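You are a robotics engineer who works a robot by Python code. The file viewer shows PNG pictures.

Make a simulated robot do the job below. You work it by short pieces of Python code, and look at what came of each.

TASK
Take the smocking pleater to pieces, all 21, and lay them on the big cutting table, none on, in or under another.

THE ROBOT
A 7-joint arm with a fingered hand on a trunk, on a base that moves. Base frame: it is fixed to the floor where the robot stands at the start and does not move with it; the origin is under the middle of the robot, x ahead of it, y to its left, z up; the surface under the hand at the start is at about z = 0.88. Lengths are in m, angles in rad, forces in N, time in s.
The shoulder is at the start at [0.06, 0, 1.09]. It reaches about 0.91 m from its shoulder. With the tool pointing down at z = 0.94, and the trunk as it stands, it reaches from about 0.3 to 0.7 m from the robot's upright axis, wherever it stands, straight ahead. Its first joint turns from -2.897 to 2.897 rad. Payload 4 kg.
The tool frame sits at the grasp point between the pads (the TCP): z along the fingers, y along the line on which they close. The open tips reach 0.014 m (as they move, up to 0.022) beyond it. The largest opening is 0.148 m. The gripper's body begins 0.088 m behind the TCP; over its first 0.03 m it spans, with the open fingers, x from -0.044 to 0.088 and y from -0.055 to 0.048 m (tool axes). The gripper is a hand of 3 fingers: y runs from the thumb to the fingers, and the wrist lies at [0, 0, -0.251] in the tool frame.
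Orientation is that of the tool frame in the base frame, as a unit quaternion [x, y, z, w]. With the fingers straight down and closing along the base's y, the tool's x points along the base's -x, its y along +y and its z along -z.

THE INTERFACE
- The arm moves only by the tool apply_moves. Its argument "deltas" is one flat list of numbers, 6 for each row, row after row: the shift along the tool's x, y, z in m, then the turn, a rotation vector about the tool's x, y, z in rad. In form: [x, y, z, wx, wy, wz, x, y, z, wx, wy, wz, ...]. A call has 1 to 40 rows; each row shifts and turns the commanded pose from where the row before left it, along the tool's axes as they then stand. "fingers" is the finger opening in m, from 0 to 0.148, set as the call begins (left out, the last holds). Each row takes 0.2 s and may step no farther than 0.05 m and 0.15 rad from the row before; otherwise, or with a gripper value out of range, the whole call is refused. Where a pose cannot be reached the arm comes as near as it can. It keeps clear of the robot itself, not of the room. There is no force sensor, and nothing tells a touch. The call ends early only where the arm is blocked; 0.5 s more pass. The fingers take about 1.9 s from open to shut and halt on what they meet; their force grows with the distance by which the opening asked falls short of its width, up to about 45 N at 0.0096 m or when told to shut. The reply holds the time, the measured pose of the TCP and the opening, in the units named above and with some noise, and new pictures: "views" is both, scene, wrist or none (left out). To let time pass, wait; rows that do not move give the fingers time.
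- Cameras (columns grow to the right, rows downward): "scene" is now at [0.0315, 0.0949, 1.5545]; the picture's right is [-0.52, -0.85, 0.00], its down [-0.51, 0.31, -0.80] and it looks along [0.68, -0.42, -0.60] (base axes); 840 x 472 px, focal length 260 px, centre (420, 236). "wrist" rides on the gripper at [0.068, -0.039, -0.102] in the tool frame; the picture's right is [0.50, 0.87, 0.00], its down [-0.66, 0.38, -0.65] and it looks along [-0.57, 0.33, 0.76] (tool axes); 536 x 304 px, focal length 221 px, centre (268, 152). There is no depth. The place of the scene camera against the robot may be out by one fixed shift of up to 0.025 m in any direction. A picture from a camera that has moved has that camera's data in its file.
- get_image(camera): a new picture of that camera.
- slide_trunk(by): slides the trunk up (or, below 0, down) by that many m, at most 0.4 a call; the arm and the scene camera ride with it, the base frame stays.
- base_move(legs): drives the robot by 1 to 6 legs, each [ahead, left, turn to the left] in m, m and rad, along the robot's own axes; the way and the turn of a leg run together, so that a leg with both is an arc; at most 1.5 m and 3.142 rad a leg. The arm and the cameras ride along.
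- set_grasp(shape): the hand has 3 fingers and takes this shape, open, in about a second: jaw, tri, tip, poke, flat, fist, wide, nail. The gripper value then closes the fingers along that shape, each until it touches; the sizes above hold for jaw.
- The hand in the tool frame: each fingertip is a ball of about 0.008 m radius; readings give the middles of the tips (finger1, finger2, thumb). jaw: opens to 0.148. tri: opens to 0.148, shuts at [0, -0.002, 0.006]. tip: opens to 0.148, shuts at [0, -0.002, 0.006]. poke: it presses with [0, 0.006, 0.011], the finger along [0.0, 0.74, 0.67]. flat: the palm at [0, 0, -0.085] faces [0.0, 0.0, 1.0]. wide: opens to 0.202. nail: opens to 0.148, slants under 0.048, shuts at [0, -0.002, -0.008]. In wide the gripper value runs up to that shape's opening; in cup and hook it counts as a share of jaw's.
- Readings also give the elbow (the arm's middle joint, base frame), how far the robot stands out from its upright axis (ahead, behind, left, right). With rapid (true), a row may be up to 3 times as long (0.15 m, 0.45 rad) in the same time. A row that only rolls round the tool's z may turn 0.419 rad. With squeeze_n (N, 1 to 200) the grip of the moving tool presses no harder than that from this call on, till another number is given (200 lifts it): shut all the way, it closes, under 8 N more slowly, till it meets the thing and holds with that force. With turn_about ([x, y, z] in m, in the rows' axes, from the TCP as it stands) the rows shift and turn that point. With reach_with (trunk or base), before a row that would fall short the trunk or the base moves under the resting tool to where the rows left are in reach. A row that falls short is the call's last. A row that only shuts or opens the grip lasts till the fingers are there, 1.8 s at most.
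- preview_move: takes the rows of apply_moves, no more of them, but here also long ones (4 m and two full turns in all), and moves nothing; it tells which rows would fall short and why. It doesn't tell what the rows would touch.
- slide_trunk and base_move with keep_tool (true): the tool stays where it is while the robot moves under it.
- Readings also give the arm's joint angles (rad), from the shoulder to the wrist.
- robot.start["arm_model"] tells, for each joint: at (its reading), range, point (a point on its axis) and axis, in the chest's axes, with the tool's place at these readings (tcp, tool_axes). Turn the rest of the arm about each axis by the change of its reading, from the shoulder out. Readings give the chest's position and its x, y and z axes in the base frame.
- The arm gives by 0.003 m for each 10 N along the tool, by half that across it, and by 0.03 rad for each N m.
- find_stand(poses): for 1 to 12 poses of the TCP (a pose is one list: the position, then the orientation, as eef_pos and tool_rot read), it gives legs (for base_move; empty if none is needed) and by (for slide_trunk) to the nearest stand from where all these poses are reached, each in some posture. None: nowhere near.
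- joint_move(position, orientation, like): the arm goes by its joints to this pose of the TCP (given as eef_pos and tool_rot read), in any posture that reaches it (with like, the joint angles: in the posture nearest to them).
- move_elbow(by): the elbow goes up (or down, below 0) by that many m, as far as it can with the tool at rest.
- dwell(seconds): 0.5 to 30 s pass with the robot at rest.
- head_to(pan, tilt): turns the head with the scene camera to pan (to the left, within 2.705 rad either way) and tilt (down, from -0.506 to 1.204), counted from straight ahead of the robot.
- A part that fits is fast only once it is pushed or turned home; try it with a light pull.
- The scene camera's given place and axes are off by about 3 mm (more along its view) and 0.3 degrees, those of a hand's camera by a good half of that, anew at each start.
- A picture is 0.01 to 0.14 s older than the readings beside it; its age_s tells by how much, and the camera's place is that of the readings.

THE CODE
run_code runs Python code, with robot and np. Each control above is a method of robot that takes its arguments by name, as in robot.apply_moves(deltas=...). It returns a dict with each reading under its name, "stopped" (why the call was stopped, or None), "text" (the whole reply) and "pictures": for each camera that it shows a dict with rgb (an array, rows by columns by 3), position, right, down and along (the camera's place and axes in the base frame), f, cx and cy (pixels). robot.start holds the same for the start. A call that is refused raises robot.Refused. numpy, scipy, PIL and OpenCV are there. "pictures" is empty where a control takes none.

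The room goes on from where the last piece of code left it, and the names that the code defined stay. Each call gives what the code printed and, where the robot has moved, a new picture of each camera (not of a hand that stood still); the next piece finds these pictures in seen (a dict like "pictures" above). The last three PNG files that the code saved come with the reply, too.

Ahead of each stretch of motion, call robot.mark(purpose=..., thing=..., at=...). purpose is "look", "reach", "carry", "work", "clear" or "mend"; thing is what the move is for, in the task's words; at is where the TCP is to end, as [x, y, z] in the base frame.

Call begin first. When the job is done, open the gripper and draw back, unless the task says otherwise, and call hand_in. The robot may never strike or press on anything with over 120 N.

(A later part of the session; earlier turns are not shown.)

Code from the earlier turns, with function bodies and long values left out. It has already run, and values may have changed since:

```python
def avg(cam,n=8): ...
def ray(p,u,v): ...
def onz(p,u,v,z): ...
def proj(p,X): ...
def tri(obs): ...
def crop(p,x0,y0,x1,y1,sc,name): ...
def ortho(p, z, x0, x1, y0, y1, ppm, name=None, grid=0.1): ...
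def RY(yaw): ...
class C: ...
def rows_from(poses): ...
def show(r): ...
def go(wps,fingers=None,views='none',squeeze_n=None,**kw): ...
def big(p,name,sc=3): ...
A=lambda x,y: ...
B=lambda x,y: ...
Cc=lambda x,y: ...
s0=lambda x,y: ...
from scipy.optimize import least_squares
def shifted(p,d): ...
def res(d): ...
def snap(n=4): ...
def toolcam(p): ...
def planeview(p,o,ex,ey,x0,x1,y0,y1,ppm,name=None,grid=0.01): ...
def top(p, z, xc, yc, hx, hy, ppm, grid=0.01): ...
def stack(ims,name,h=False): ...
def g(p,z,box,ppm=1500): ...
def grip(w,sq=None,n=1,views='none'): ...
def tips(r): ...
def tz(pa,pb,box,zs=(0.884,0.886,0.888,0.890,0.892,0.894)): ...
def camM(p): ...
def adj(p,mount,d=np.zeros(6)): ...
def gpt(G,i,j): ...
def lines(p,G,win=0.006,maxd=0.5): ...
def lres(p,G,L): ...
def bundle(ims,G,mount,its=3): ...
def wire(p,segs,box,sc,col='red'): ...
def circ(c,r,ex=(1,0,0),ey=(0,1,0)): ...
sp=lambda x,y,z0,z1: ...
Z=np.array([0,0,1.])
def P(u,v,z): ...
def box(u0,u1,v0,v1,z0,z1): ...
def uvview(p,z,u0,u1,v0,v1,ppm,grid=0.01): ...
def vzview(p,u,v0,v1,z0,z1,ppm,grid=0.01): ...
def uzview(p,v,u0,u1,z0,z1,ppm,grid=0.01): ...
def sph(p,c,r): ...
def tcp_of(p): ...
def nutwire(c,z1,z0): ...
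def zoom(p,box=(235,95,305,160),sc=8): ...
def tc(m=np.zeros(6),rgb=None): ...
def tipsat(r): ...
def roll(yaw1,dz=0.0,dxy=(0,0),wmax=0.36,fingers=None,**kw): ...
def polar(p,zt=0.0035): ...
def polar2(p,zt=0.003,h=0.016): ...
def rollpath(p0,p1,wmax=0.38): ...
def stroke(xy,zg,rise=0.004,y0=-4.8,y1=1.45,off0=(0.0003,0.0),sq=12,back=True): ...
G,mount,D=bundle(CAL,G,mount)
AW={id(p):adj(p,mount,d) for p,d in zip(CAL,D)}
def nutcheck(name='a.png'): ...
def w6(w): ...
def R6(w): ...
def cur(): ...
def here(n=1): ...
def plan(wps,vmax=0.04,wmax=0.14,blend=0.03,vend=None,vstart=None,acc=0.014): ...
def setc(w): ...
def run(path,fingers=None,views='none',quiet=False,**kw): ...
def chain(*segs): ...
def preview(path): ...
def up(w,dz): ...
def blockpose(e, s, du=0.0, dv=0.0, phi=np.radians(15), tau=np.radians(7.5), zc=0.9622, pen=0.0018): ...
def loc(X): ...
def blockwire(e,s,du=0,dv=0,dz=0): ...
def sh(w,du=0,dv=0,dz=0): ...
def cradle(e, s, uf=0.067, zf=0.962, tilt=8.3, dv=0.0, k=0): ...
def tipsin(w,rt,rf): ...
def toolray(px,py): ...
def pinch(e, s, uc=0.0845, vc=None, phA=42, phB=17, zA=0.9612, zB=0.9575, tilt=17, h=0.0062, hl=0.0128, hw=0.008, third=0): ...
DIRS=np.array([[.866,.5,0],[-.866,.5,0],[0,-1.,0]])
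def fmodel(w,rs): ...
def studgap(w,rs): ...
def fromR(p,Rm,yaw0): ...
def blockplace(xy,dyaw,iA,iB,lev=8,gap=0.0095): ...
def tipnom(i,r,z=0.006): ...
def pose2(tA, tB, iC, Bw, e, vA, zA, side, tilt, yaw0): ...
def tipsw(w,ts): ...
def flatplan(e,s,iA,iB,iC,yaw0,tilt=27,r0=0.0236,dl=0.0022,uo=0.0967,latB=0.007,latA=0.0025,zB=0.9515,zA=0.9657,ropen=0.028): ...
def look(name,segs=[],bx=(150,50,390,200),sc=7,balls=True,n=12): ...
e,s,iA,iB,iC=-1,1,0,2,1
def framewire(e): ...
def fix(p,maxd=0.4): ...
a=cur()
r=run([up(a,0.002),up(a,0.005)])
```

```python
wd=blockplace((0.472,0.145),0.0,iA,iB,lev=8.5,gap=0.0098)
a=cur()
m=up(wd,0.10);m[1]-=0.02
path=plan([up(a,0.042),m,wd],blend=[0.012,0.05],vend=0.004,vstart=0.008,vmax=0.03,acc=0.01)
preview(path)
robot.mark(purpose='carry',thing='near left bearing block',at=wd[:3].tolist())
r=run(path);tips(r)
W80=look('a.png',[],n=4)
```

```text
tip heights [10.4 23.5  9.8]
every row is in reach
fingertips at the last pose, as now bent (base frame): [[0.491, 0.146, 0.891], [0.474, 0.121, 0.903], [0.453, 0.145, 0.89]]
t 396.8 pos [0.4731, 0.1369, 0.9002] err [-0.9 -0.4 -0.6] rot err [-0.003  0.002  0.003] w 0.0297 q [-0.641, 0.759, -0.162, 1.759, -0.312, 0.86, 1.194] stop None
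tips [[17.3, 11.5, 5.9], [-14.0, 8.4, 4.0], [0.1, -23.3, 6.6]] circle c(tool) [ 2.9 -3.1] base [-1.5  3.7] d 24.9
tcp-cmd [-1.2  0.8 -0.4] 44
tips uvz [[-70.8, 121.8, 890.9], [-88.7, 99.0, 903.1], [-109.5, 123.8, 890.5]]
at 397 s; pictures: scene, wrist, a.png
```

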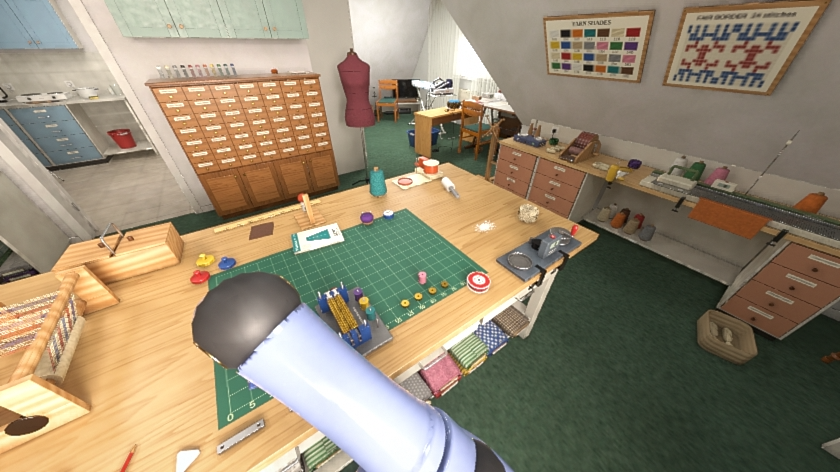

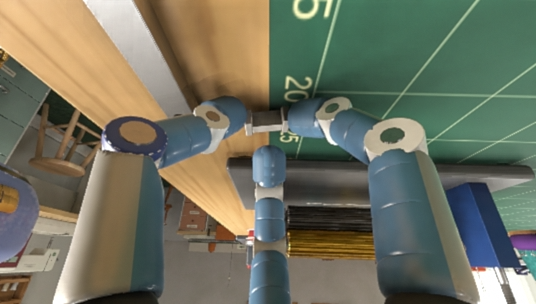

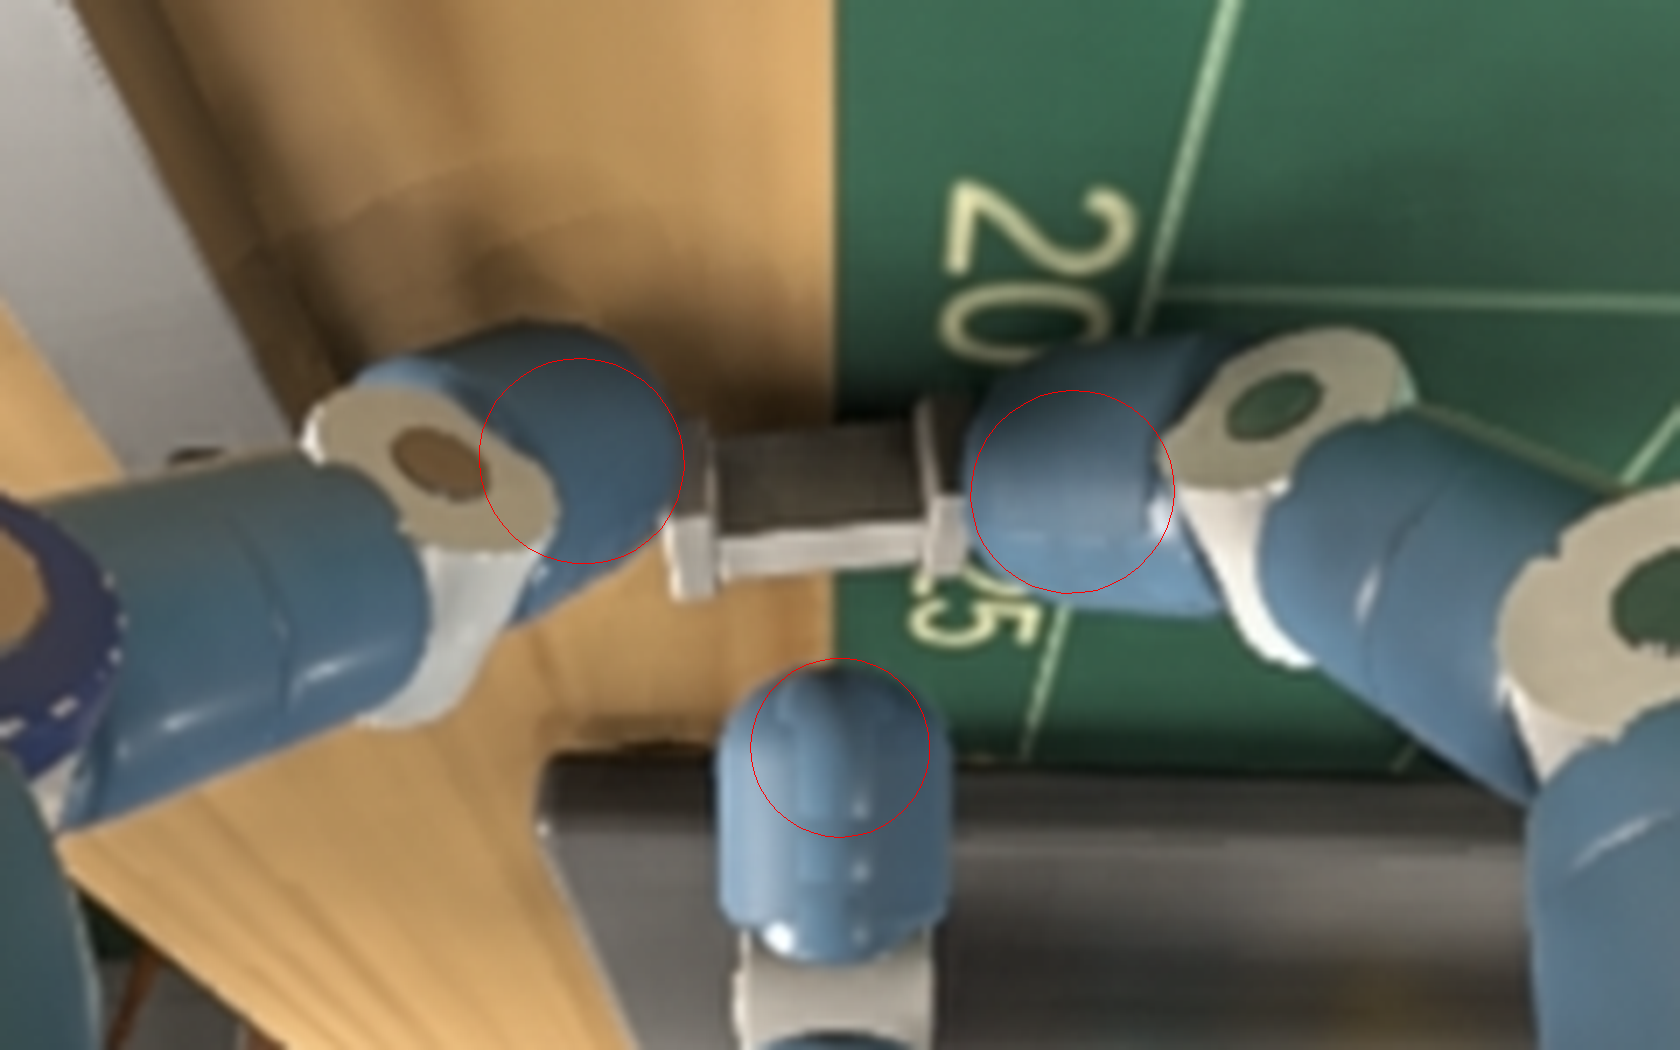

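```python
def wristd(w): return np.linalg.norm(w[:3]-R6(w).apply([0,0,0.251])-[0.06,0,1.15])
def nudgeposes(e,s,iA,iB,iC,yaw0,latA0=0.0045,latA1=0.006,latB=0.0062,tilt=23,uo=0.0967,zB=0.9515,vc=None):
    vc=s*0.0119+0.0015 if vc is None else vc
    tA=tipnom(iA,0.0235,0.0053);tB=tipnom(iB,0.0275,0.0055)
    Bw=P(e*(uo+0.0059),vc+s*latB,zB)
    w2=pose2(tA,tB,iC,Bw,e,vc+s*latA0,0.9672,-s,tilt,yaw0)
    w3=pose2(tA,tB,iC,Bw+Z*0.0068,e,vc+s*latA1,0.9662,-s,tilt,yaw0)
    for w in(w2,w3): print(w,tipsw(w,[tA,tB,tipnom(iC,0.0235)]),studgap(w,0.0235),studgap(w,0.030),round(wristd(w),4))
    return w2,w3
for la in(0.0045,-0.004,-0.008):
    w2,w3=nudgeposes(1,1,2,0,1,-2.0,latA0=la)
    preview(plan([up(cur(),0.12),up(w2,0.05),w2,w3]))
for la in(0.0045,-0.004):
    _=nudgeposes(1,-1,0,2,1,1.0,latA0=la);_=nudgeposes(1,-1,2,1,0,-1.0,latA0=la)
```

```text
[ 0.6521  0.0431  0.9694 -1.9584 -0.4432  0.2932] [[61.3, 17.9, 967.2], [102.6, 19.6, 951.5], [85.0, -14.7, 973.2]] [np.float64(13.3), np.float64(6.0), np.float64(17.6)] [np.float64(14.7), np.float64(1.7), np.float64(21.7)] 0.6798
[ 0.6488  0.0436  0.9724 -2.0329 -0.4138  0.1369] [[59.1, 19.4, 966.2], [102.6, 19.6, 958.3], [80.1, -14.0, 976.2]] [np.float64(12.8), np.float64(6.5), np.float64(20.4)] [np.float64(15.0), np.float64(2.1), np.float64(24.1)] 0.6405
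would fall short: row 9 (row 9: the arm is stretched; short by 0.019 m and 0.017 rad; another posture of the arm reaches the last pose; with reach_with the robot looks for a place from which the rows are in reach)
fingertips at the last pose, as now bent (base frame): [[0.665, 0.052, 0.96], [0.649, 0.028, 0.974], [0.627, 0.052, 0.964]]
[ 0.6549  0.0396  0.9694 -1.7501 -0.4942  0.1953] [[62.5, 9.4, 967.2], [102.6, 19.6, 951.5], [92.5, -17.6, 973.2]] [np.float64(12.7), np.float64(7.8), np.float64(22.5)] [np.float64(14.0), np.float64(4.1), np.float64(26.3)] 0.6617
[ 0.6488  0.0436  0.9724 -2.0329 -0.4138  0.1369] [[59.1, 19.4, 966.2], [102.6, 19.6, 958.3], [80.1, -14.0, 976.2]] [np.float64(12.8), np.float64(6.5), np.float64(20.4)] [np.float64(15.0), np.float64(2.1), np.float64(24.1)] 0.6405
every row is in reach
fingertips at the last pose, as now bent (base frame): [[0.665, 0.052, 0.96], [0.649, 0.028, 0.974], [0.627, 0.052, 0.965]]
[ 0.6565  0.0381  0.9694 -1.6488 -0.5114  0.1443] [[63.8, 5.4, 967.2], [102.6, 19.6, 951.5], [96.3, -18.4, 973.2]] [np.float64(12.0), np.float64(9.0), np.float64(24.9)] [np.float64(13.3), np.float64(6.8), np.float64(28.7)] 0.6521
[ 0.6488  0.0436  0.9724 -2.0329 -0.4138  0.1369] [[59.1, 19.4, 966.2], [102.6, 19.6, 958.3], [80.1, -14.0, 976.2]] [np.float64(12.8), np.float64(6.5), np.float64(20.4)] [np.float64(15.0), np.float64(2.1), np.float64(24.1)] 0.6405
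every row is in reach
fingertips at the last pose, as now bent (base frame): [[0.665, 0.052, 0.96], [0.649, 0.028, 0.974], [0.627, 0.052, 0.964]]
[0.6531 0.0276 0.9694 1.0404 0.4017 0.3479] [[61.3, -14.9, 967.2], [102.6, -16.6, 951.5], [85.0, 17.7, 973.2]] [np.float64(17.7), np.float64(5.6), np.float64(13.6)] [np.float64(21.8), np.float64(1.3), np.float64(15.0)] 0.6808
[0.6499 0.0267 0.9724 1.1149 0.3927 0.1891] [[59.1, -16.4, 966.2], [102.6, -16.6, 958.3], [80.1, 17.0, 976.2]] [np.float64(20.6), np.float64(6.1), np.float64(13.1)] [np.float64(24.2), np.float64(1.7), np.float64(15.2)] 0.6415
[ 0.6531  0.0276  0.9694 -1.054   0.4017  0.3479] [[61.3, -14.9, 967.2], [102.6, -16.6, 951.5], [85.0, 17.7, 973.2]] [np.float64(5.6), np.float64(13.6), np.float64(17.7)] [np.float64(1.3), np.float64(15.0), np.float64(21.8)] 0.6808
[ 0.6499  0.0267  0.9724 -0.9795  0.3927  0.1891] [[59.1, -16.4, 966.2], [102.6, -16.6, 958.3], [80.1, 17.0, 976.2]] [np.float64(6.1), np.float64(13.1), np.float64(20.6)] [np.float64(1.7), np.float64(15.2), np.float64(24.2)] 0.6415
[0.6554 0.0315 0.9694 0.8322 0.4649 0.2573] [[62.5, -6.4, 967.2], [102.6, -16.6, 951.5], [92.5, 20.6, 973.2]] [np.float64(22.6), np.float64(7.5), np.float64(12.9)] [np.float64(26.5), np.float64(3.8), np.float64(14.2)] 0.6628
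[0.6499 0.0267 0.9724 1.1149 0.3927 0.1891] [[59.1, -16.4, 966.2], [102.6, -16.6, 958.3], [80.1, 17.0, 976.2]] [np.float64(20.6), np.float64(6.1), np.float64(13.1)] [np.float64(24.2), np.float64(1.7), np.float64(15.2)] 0.6415
[ 0.6554  0.0315  0.9694 -1.2623  0.4649  0.2573] [[62.5, -6.4, 967.2], [102.6, -16.6, 951.5], [92.5, 20.6, 973.2]] [np.float64(7.5), np.float64(12.9), np.float64(22.6)] [np.float64(3.8), np.float64(14.2), np.float64(26.5)] 0.6628
[ 0.6499  0.0267  0.9724 -0.9795  0.3927  0.1891] [[59.1, -16.4, 966.2], [102.6, -16.6, 958.3], [80.1, 17.0, 976.2]] [np.float64(6.1), np.float64(13.1), np.float64(20.6)] [np.float64(1.7), np.float64(15.2), np.float64(24.2)] 0.6415
at 397 s; pictures: scene, wrist
```

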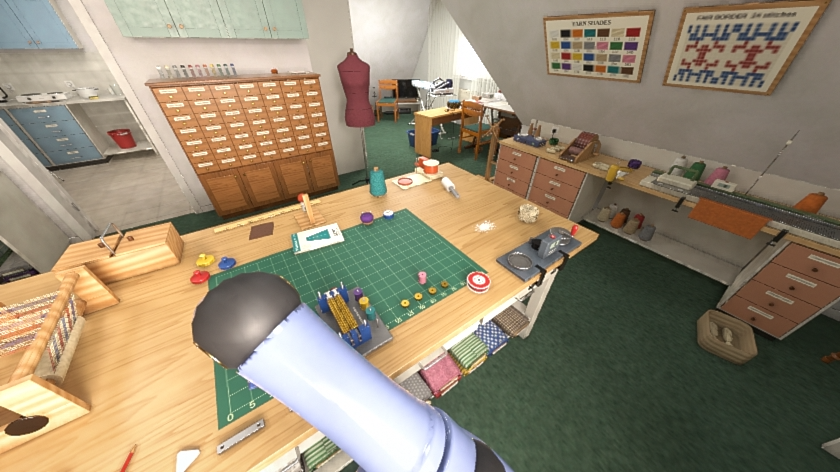

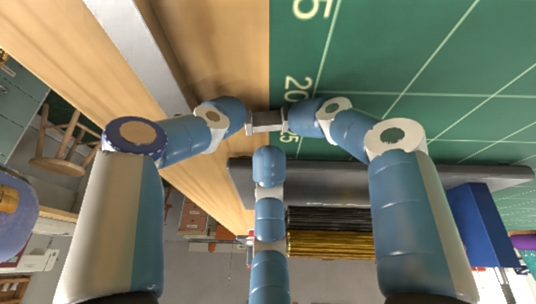

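```python
e,s,iA,iB,iC=1,1,2,0,1;vc=0.0134
tA=tipnom(iA,0.0240,0.0053);tB=tipnom(iB,0.0275,0.0055)
Bw=P(0.1026,vc+0.0068,0.9515)
w2=pose2(tA,tB,iC,Bw,e,vc-0.008,0.9662,-s,23,C.yaw)
w1=w2.copy();w1[:3]+=R6(w2).apply(DIRS[iB])*0.002+Z*0.0012
print(w1,tipsw(w1,[tipnom(i,0.030) for i in(iA,iB,iC)]),studgap(w1,0.03),wristd(w1),wristd(up(w1,0.05)))
a=cur()
robot.mark(purpose='clear',thing='near left bearing block',at=up(a,0.02)[:3].tolist())
r=run(here(1),fingers=0.044,squeeze_n=1.2);tips(r)
m=a+(w1-a)*0.25;m[2]=1.01;m[1]=0.135
hi=up(w1,0.055);hi[0]-=0.008
path=plan([up(a,0.04),m,hi,up(w1,0.018)],blend=[0.02,0.06,0.025],vend=0.006)
preview(path)
robot.mark(purpose='reach',thing='far left bearing block',at=w1[:3].tolist())
r=run(path);tips(r)
W81=look('a.png',framewire(1)+blockwire(1,1,0.0,0.0018,0)+blockwire(1,-1,0.0,0.001,0),n=4)
```

```text
[ 0.6574  0.0398  0.9692 -1.6404 -0.5008  0.1171] [[58.3, 7.3, 966.3], [105.1, 23.0, 950.2], [100.1, -22.1, 975.4]] [np.float64(13.4), np.float64(8.8), np.float64(27.9)] 0.6467041684818854 0.6515367264830694
t 398.3 pos [0.4736, 0.138, 0.9008] err [-0.4  0.7 -0. ] rot err [0.001 0.002 0.002] w 0.0475 q [-0.641, 0.756, -0.162, 1.761, -0.312, 0.86, 1.194] stop None
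tips [[24.0, 14.9, 5.1], [-25.5, 15.2, 6.1], [0.0, -31.5, 4.9]] circle c(tool) [-0.9 -1.7] base [-1.9 -0. ] d 43.7
every row is in reach
fingertips at the last pose, as now bent (base frame): [[0.672, 0.058, 0.969], [0.67, 0.014, 0.992], [0.625, 0.041, 0.984]]
t 400.9 pos [0.6573, 0.0401, 0.9861] err [-0.1  0.3 -1.1] rot err [-0.004  0.002  0.004] w 0.0452 q [-0.288, 1.166, -0.115, 0.656, -0.353, 1.564, 0.342] stop None
tips [[26.0, 15.4, 5.4], [-25.5, 15.2, 6.1], [-0.5, -30.0, 6.0]] circle c(tool) [ 0.3 -0. ] base [-0.   0.3] d 43.9
tcp-cmd [0.8 0.3 0.3] 163
tips uvz [[106.3, 23.6, 968.9], [101.3, -21.5, 993.4], [59.1, 7.1, 985.0]]
at 401 s; pictures: scene, wrist, a.png
```

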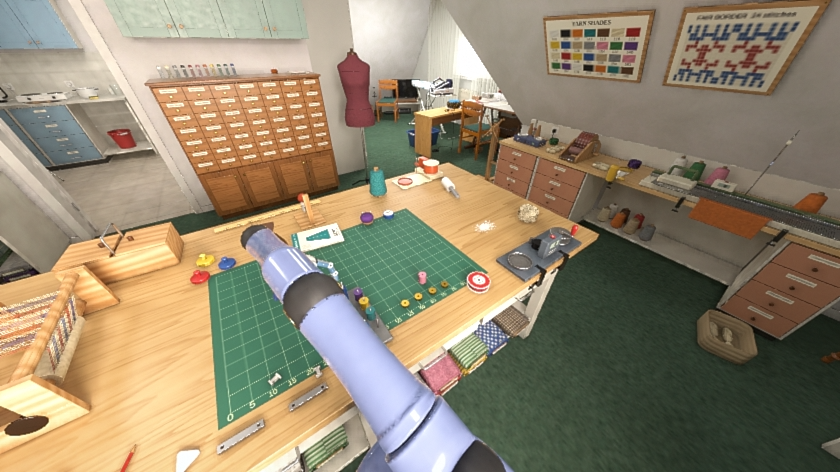

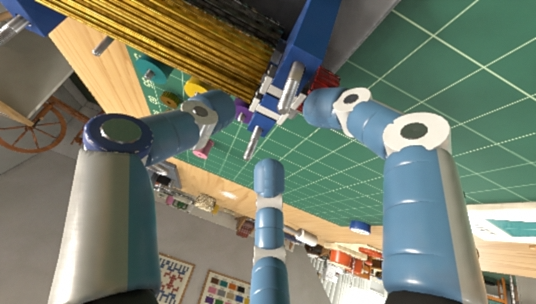

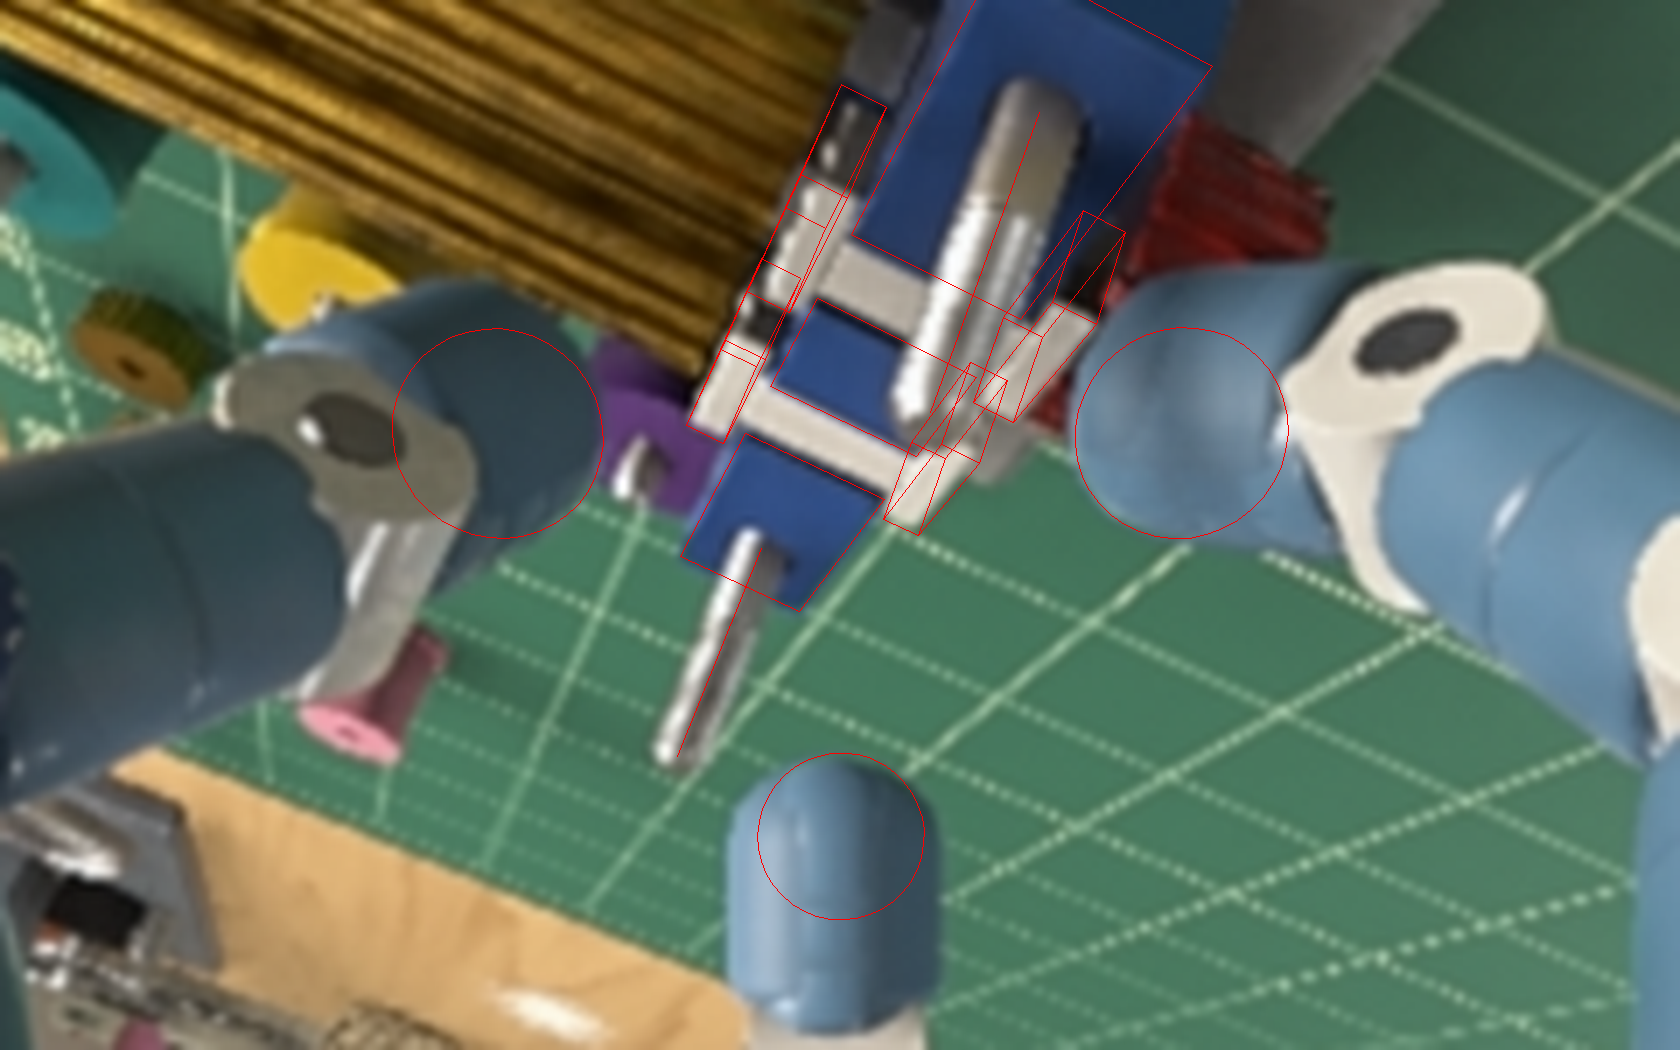

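```python
off=np.r_[0.0003,0.0003,0.0001,0,0,0]
run(plan([w1-off+np.r_[0.0005,0,0,0,0,0]],acc=0.006))
r=run([w2-off,w2-off],fingers=0.035,squeeze_n=1.2);tips(r)
W82=look('a.png',framewire(1)+blockwire(1,1,-0.0006,0.0018,0),n=4)
```

```text
t 402.0 pos [0.6576, 0.0404, 0.9679] err [ 0.   0.9 -1.2] rot err [-0.004  0.002  0.004] w 0.0452 q [-0.288, 1.182, -0.115, 0.684, -0.353, 1.524, 0.358] stop None
t 402.8 pos [0.656, 0.0383, 0.9668] err [ 0.   0.3 -2. ] rot err [ 0.001 -0.001  0.004] w 0.04 q [-0.29, 1.168, -0.115, 0.71, -0.353, 1.51, 0.363] stop None
tips [[25.5, 14.7, 5.7], [-22.9, 13.2, 6.5], [0.1, -26.9, 6.9]] circle c(tool) [1.7 0.7] base [0.7 1.4] d 39.2
tcp-cmd [ 0.2  0.3 -0.3] 157
tips uvz [[103.5, 21.5, 950.0], [97.4, -20.7, 973.0], [60.0, 5.0, 964.6]]
at 403 s; pictures: scene, wrist, a.png
```

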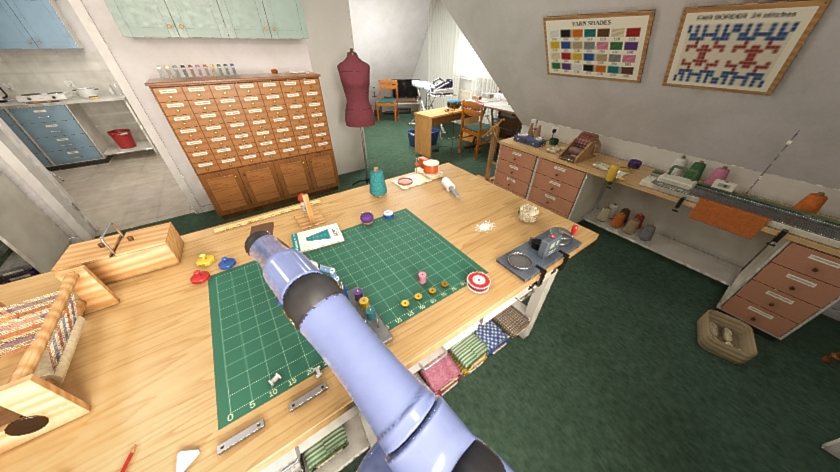

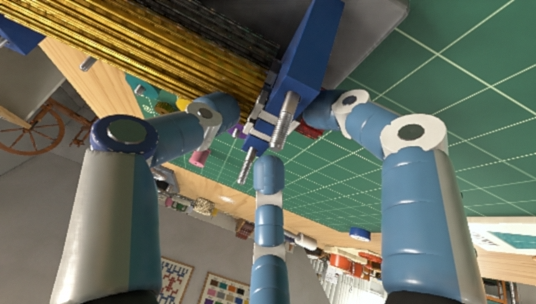

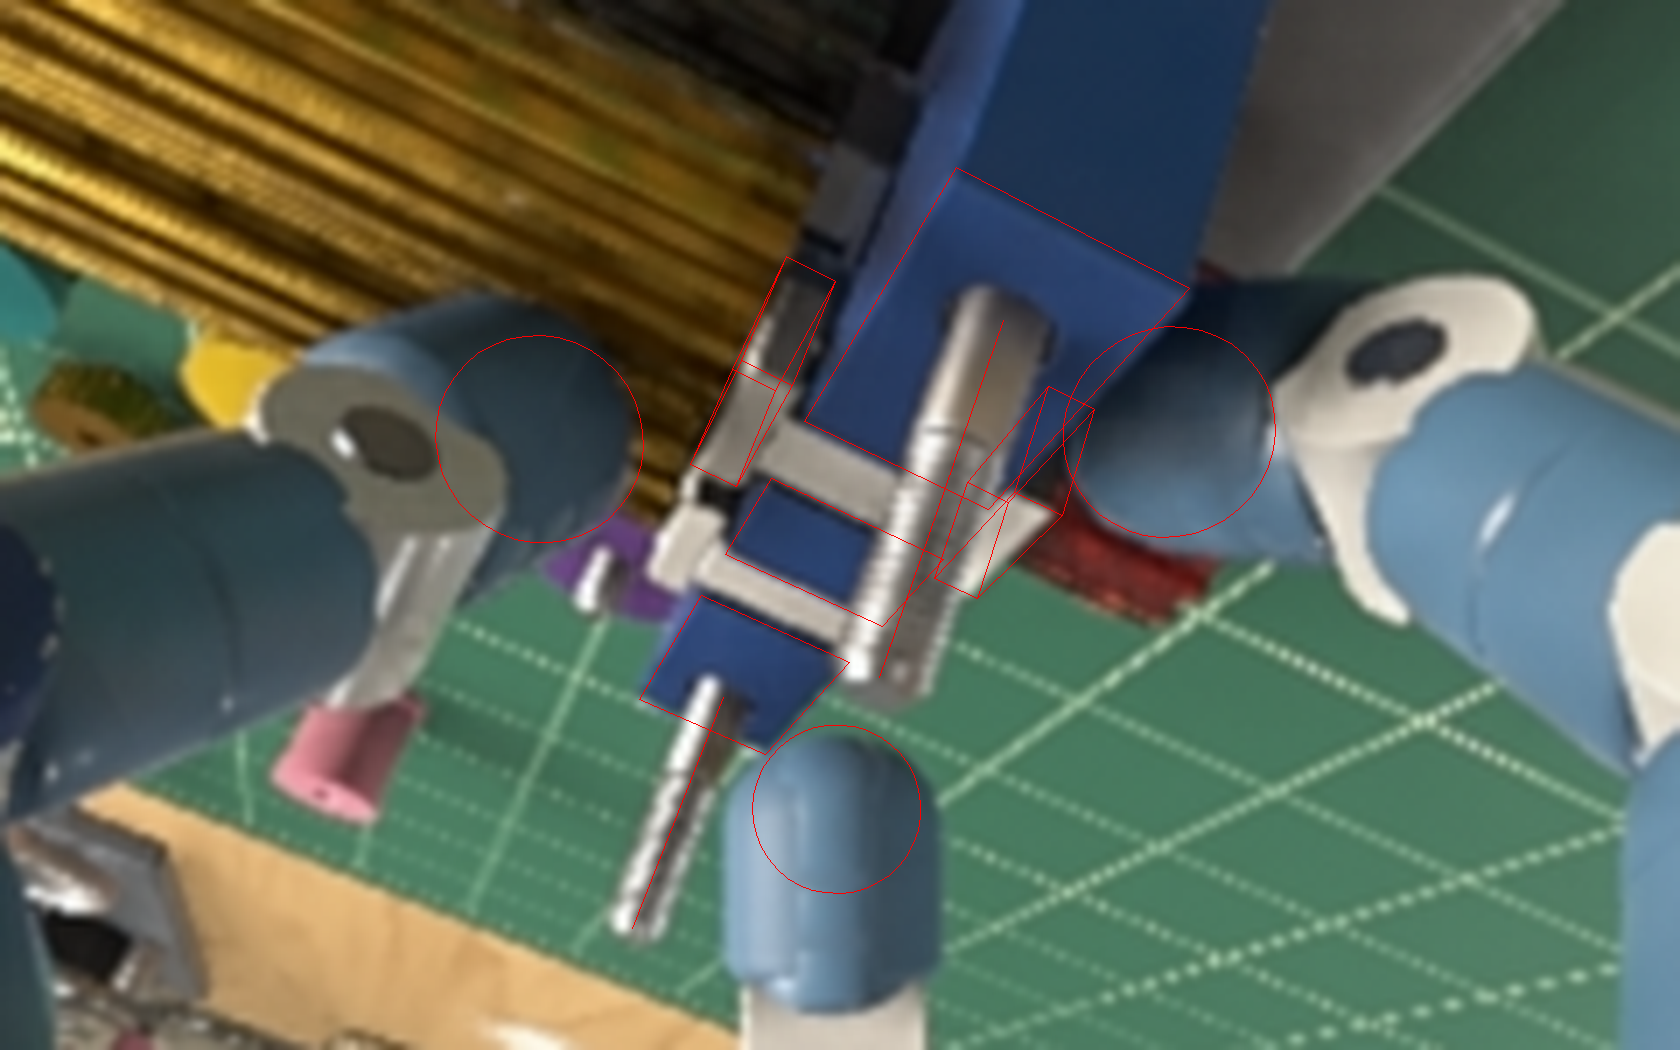

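```python
off=np.r_[W82['off'],0,0,0]
tA=tipnom(iA,0.0255,0.006);tB=tipnom(iB,0.0288,0.0057)
w3=pose2(tA,tB,iC,P(0.1028,vc+0.0058,0.9582),e,vc+0.005,0.9664,-s,23,C.yaw)-off
a=cur();print(a,w3)
rows=[a+(w3-a)*t for t in(0.2,0.45,0.72,1)]
for k,d in zip(rows,(0.0007,0.0008,0.0004,0)):k[2]+=d
print([tipsw(k+off,[tA,tB]) for k in rows])
robot.mark(purpose='work',thing='far left bearing block',at=w3[:3].tolist())
r=run(rows);tips(r)
W83=look('a.png',framewire(1)+blockwire(1,1,-0.0006,0.0018,0.006),n=4)
```

```text
[ 0.656   0.038   0.9688 -1.6404 -0.5008  0.1171] [ 0.6481  0.042   0.9734 -2.0132 -0.4163  0.1386]
[[[60.2, 7.9, 966.1], [103.4, 20.9, 952.6]], [[58.8, 11.2, 966.4], [103.4, 20.5, 954.6]], [[57.5, 14.8, 966.4], [103.2, 20.0, 956.4]], [[56.5, 18.4, 966.4], [102.8, 19.2, 958.2]]]
t 404.3 pos [0.6486, 0.0424, 0.972] err [ 0.5  0.4 -1.4] rot err [ 0.     0.001 -0.002] w 0.0392 q [-0.278, 1.122, -0.141, 0.764, -0.25, 1.491, 0.696] stop None
tips [[26.2, 15.6, 6.2], [-22.0, 12.8, 6.1], [-0.3, -25.9, 6.2]] circle c(tool) [2.8 1.3] base [2.3 1.8] d 38.8
tcp-cmd [0.1 0.5 0.2] 161
tips uvz [[104.2, 19.6, 957.7], [80.0, -16.9, 978.1], [55.8, 18.6, 966.9]]
at 404 s; pictures: scene, wrist, a.png
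```

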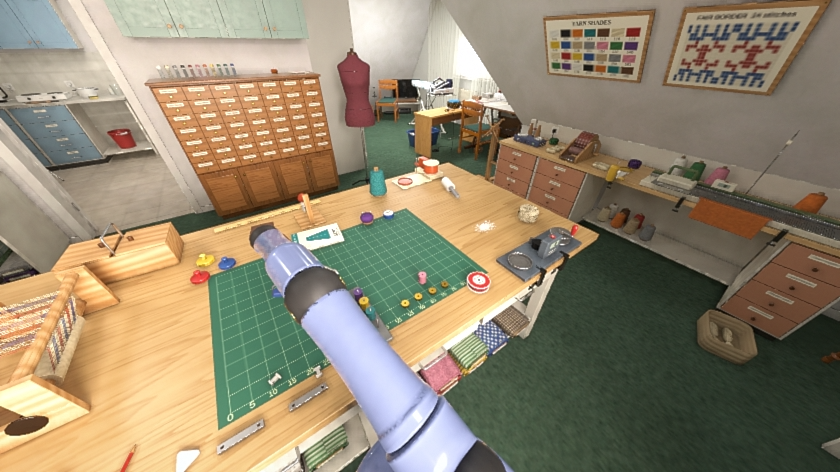

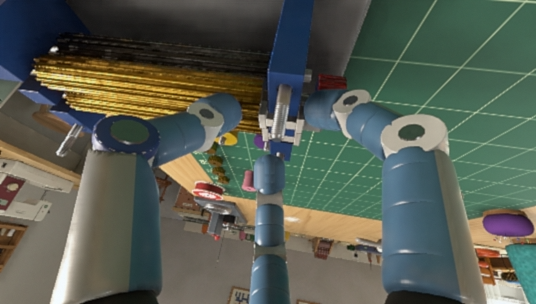

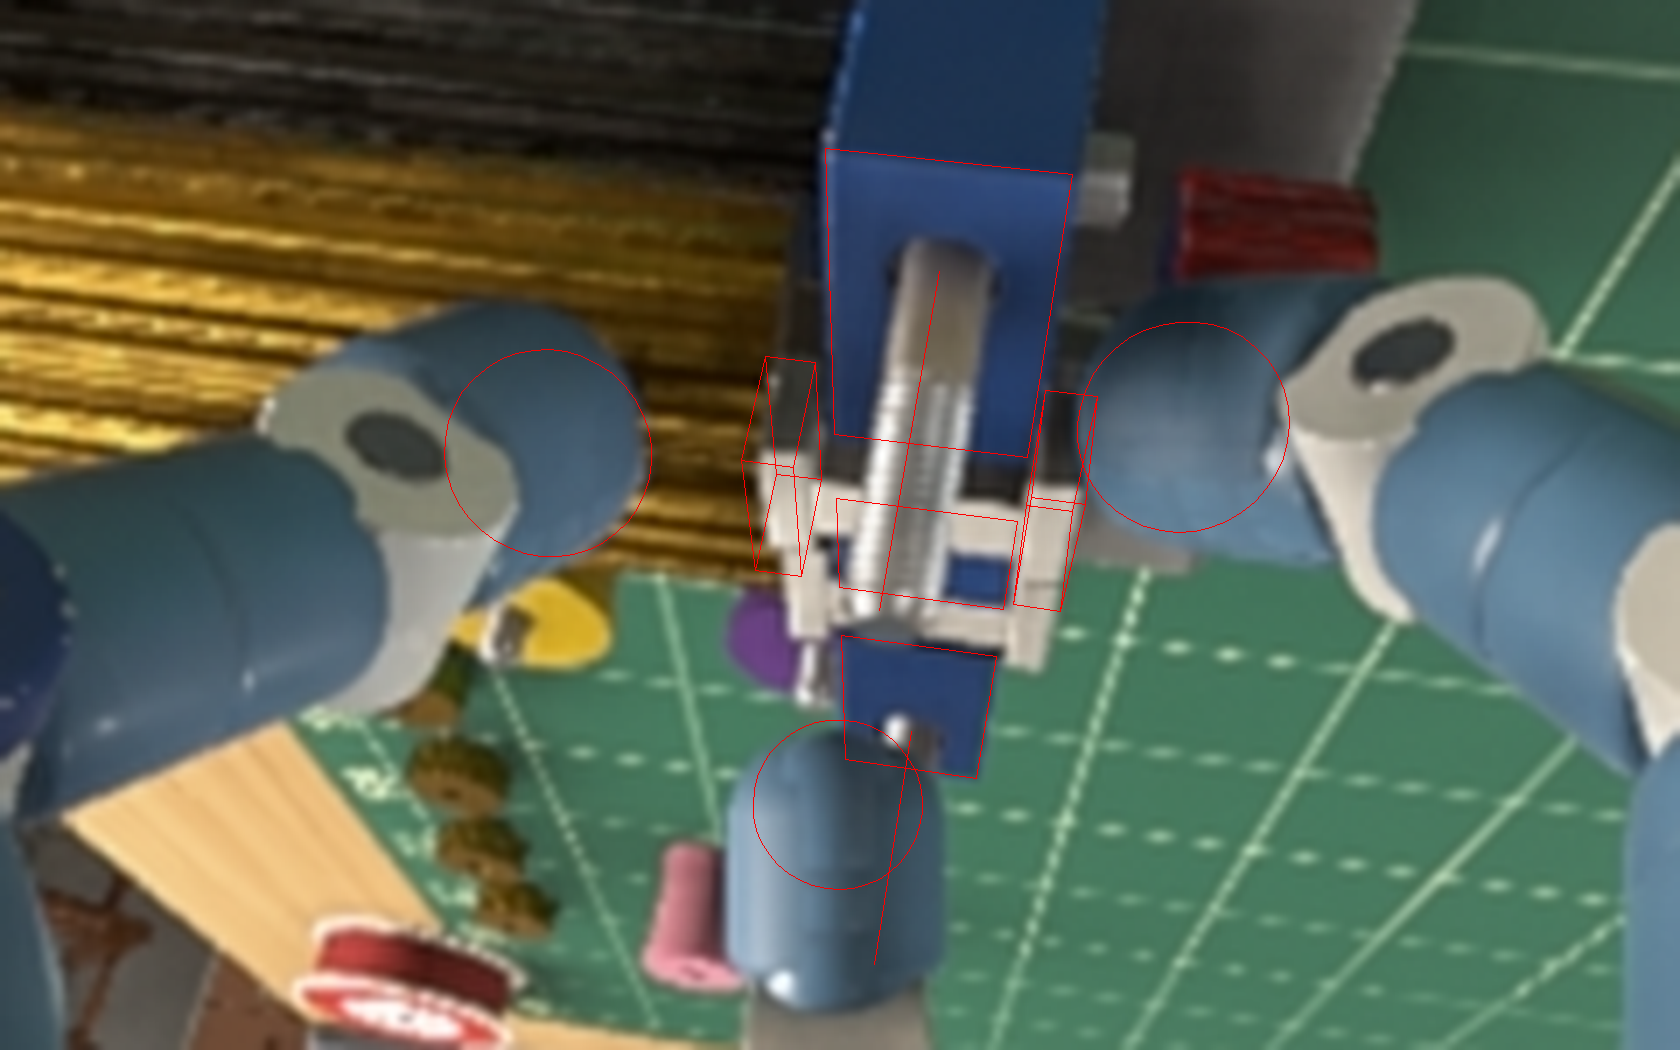

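```python
off=np.r_[W83['off'],0,0,0]
tA=tipnom(iA,0.0205,0.0054);tB=tipnom(iB,0.0237,0.006)
w4=pose2(tA,tB,iC,P(0.1035,vc+0.0058,0.9590),e,vc+0.0038,0.9660,-s,23,C.yaw)-off
a=cur();print(a,w4)
r=run([a+(w4-a)*t for t in(0.3,0.65,1)],fingers=0.020,squeeze_n=5);tips(r)
W84=look('a.png',framewire(1)+blockwire(1,1,-0.0004,0.0018,0.0055),n=4)
```

```text
[ 0.6481  0.042   0.9734 -2.0132 -0.4163  0.1386] [ 0.6533  0.0437  0.972  -1.9778 -0.4189  0.1092]
t 405.4 pos [0.6532, 0.0439, 0.9703] err [-0.1  0.2 -1.7] rot err [-0.002  0.004  0.005] w 0.0333 q [-0.283, 1.117, -0.138, 0.778, -0.262, 1.457, 0.668] stop None
tips [[19.0, 12.9, 4.9], [-14.7, 8.4, 4.5], [-0.3, -21.5, 3.5]] circle c(tool) [ 3.7 -1.1] base [0.3 3.5] d 25.5
tcp-cmd [ 0.1  0.9 -0.7] 158
tips uvz [[103.9, 18.3, 959.7], [85.8, -6.7, 973.9], [65.1, 18.4, 967.0]]
at 405 s; pictures: scene, wrist, a.png
```

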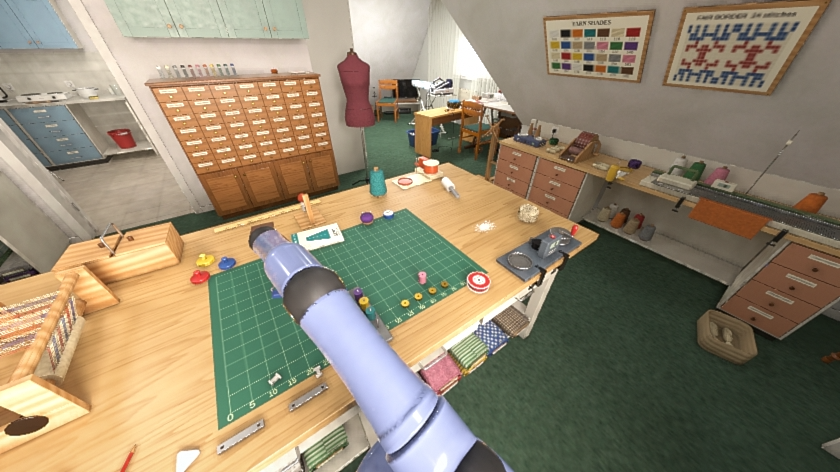

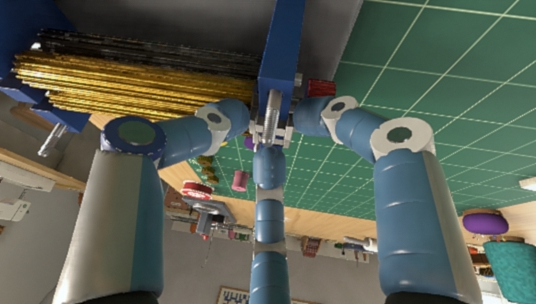

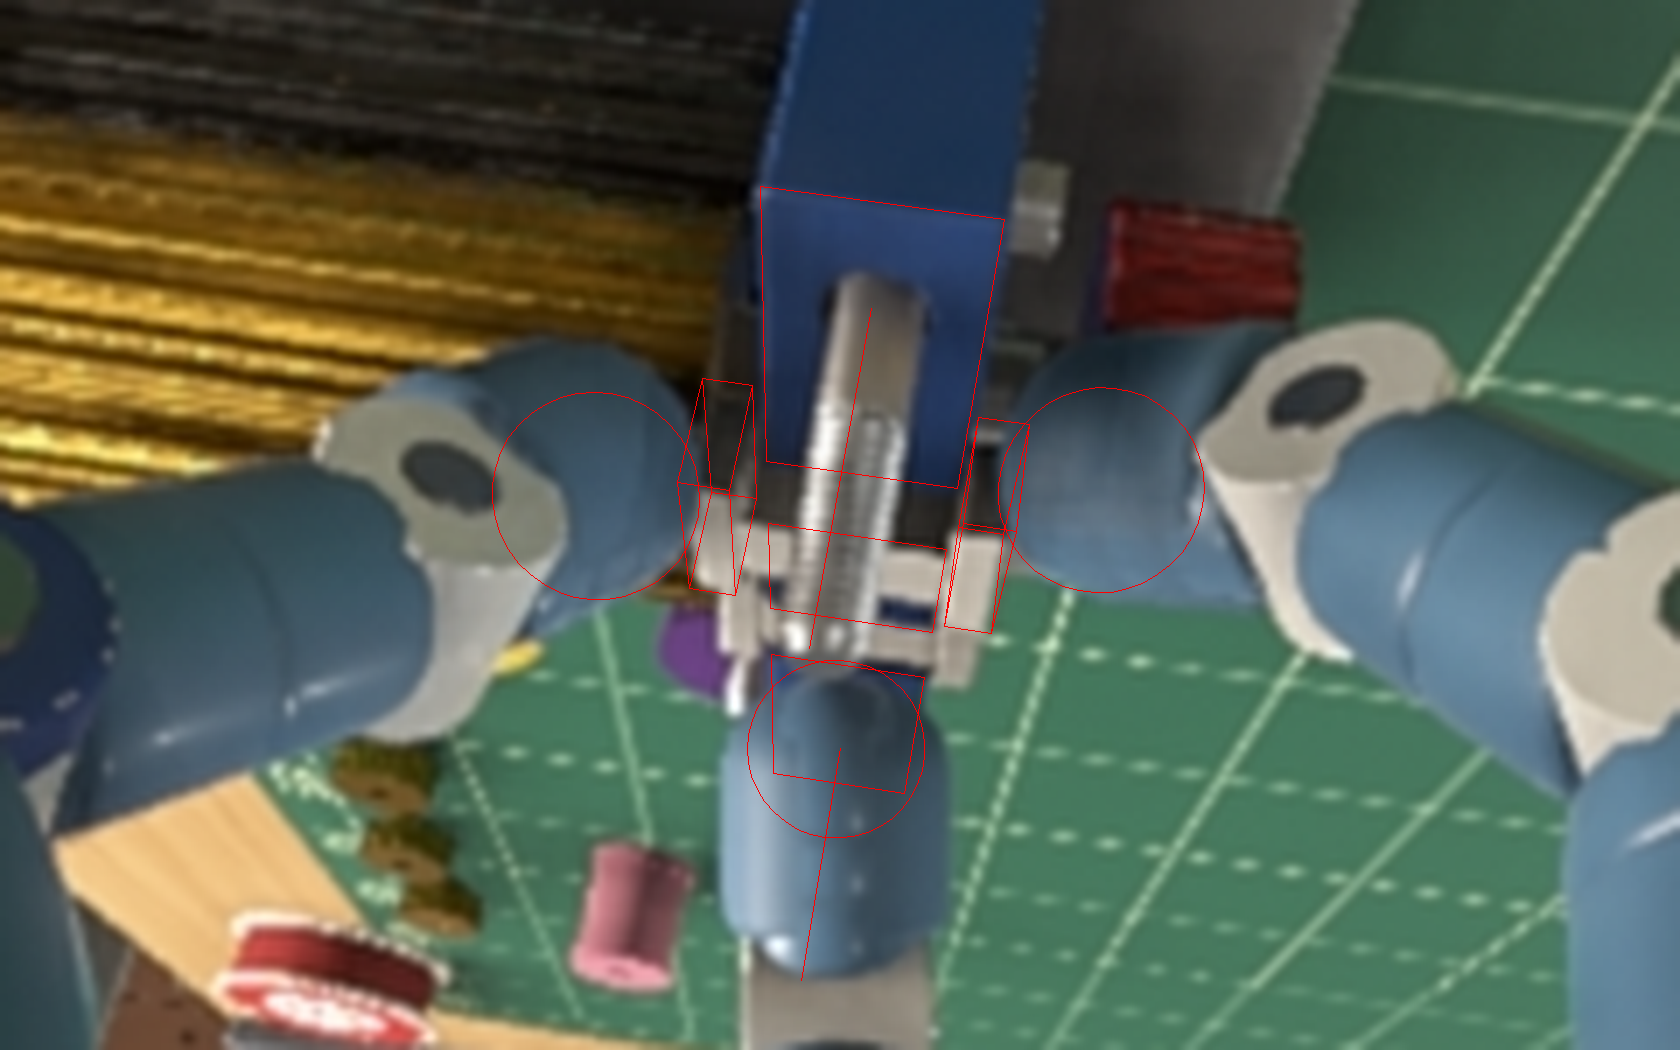

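```python
a=cur()
robot.mark(purpose='carry',thing='far left bearing block',at=[0.472,0.195,0.90])
r=run([up(a,0.001),up(a,0.003),up(a,0.0055),up(a,0.008)],squeeze_n=7);tips(r)
W85=look('a.png',[],n=4)
```

```text
t 406.5 pos [0.6528, 0.0448, 0.9786] err [-0.5  1.1 -1.4] rot err [0.001 0.003 0.005] w 0.0294 q [-0.283, 1.11, -0.14, 0.764, -0.262, 1.475, 0.661] stop None
tips [[19.0, 12.2, 5.1], [-14.7, 8.4, 4.5], [0.5, -20.1, 4.8]] circle c(tool) [ 3.3 -0.3] base [1.  2.9] d 24.0
tcp-cmd [ 0.7  1.  -0.6] 157
tips uvz [[103.9, 18.7, 967.6], [86.4, -6.6, 981.9], [67.2, 18.0, 973.6]]
at 407 s; pictures: scene, wrist, a.png
```

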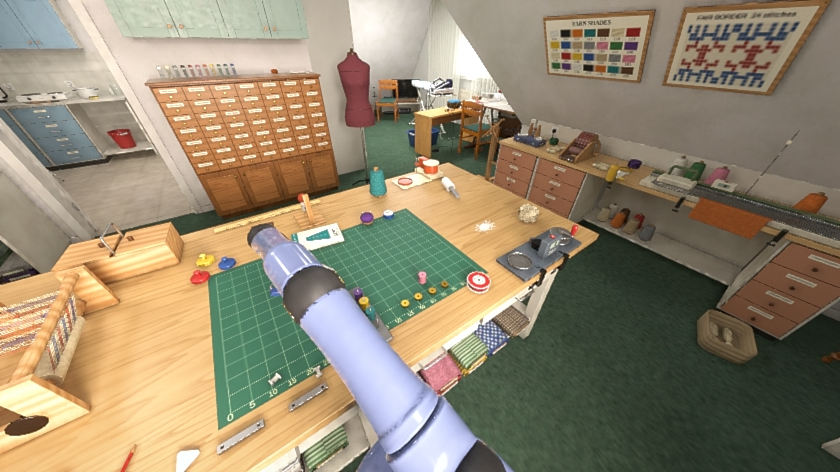

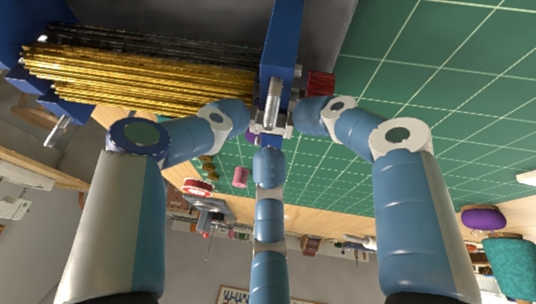

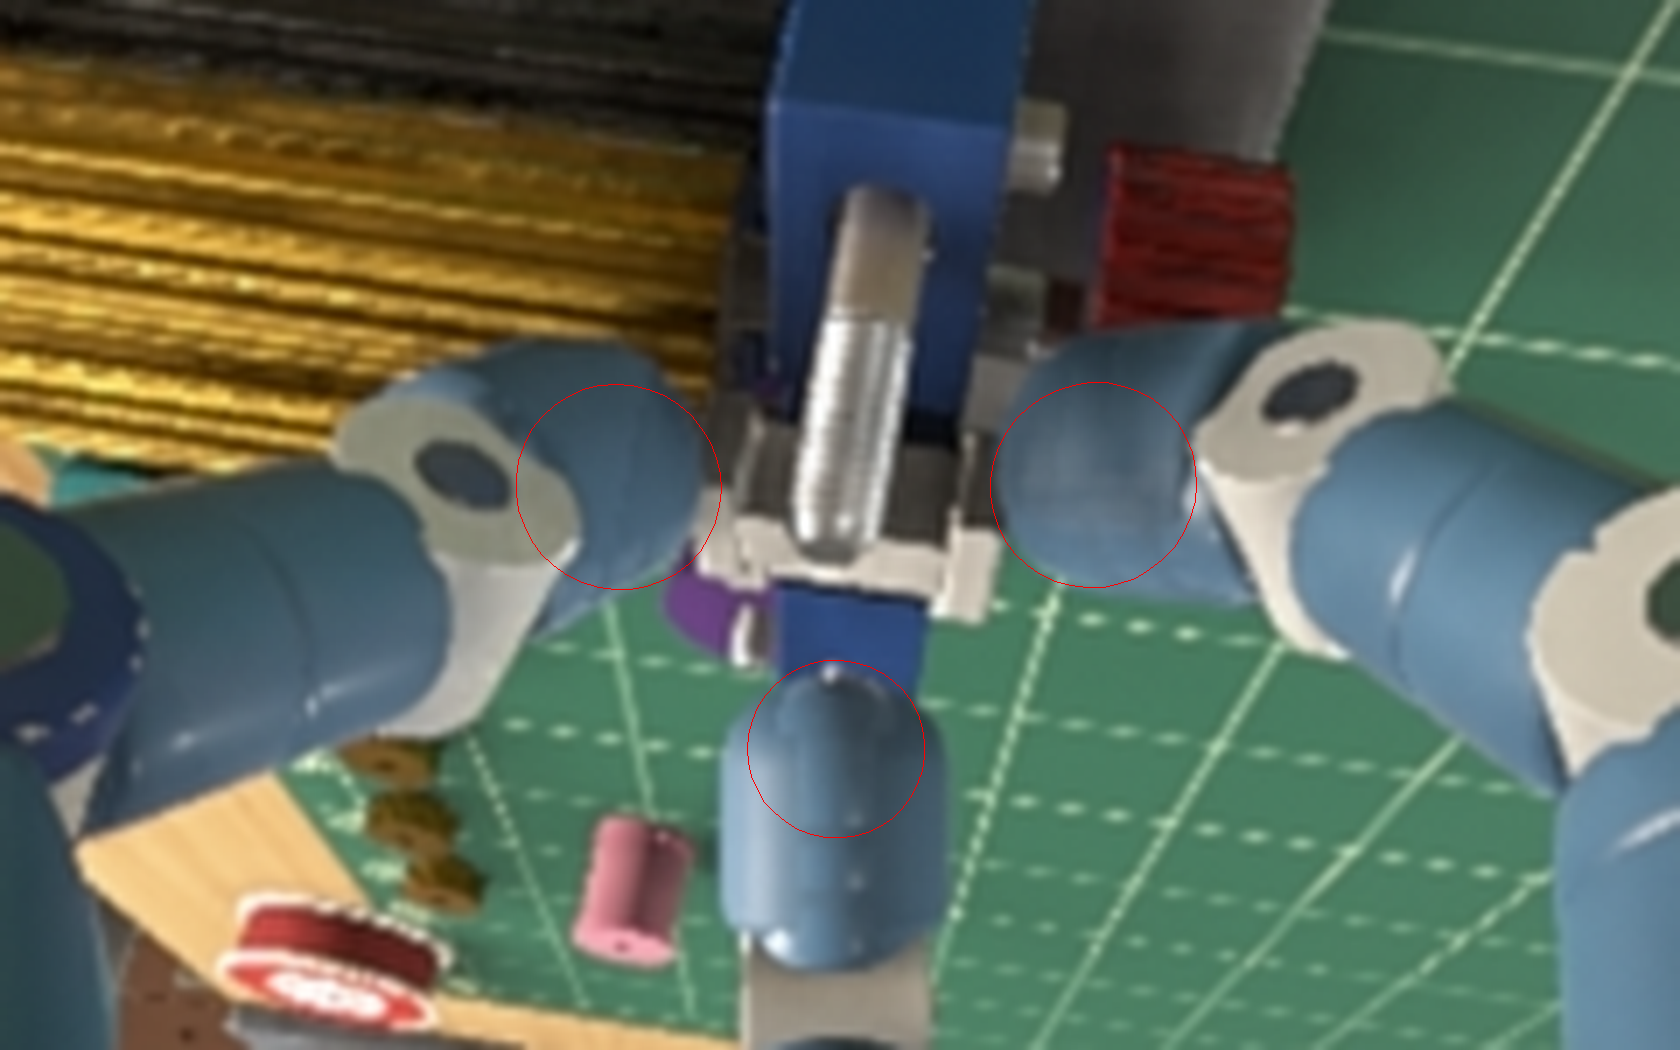

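```python
wd=blockplace((0.472,0.195),0.0,iA,iB,lev=8.5,gap=0.0098)
a=cur()
m1=a+(wd-a)*0.4;m1[2]=a[2]+0.04;m1[1]=0.13
path=plan([up(a,0.042),m1,up(wd,0.04),wd],blend=[0.012,0.05,0.03],vend=0.004,vstart=0.008,vmax=0.035,acc=0.011)
preview(path)
robot.mark(purpose='carry',thing='far left bearing block',at=wd[:3].tolist())
r=run(path);tips(r)
W86=look('a.png',[],n=4)
```

```text
tip heights [ 9.8 21.3 10.2]
every row is in reach
fingertips at the last pose, as now bent (base frame): [[0.49, 0.197, 0.89], [0.472, 0.171, 0.902], [0.452, 0.194, 0.89]]
t 409.6 pos [0.4722, 0.1883, 0.8993] err [ 1.   1.  -0.4] rot err [-0.001  0.001  0.005] w 0.029 q [-0.71, 0.799, -0.122, 1.674, -0.333, 0.915, 1.283] stop None
tips [[19.3, 13.5, 4.7], [-14.8, 8.4, 3.4], [-0.6, -20.0, 4.2]] circle c(tool) [ 3.9 -0. ] base [1.7 3.2] d 25.0
tcp-cmd [-0.4  2.2  0.3] 71
tips uvz [[-66.7, 174.8, 891.5], [-87.5, 150.1, 903.6], [-105.7, 173.6, 892.4]]
at 410 s; pictures: scene, wrist, a.png
```

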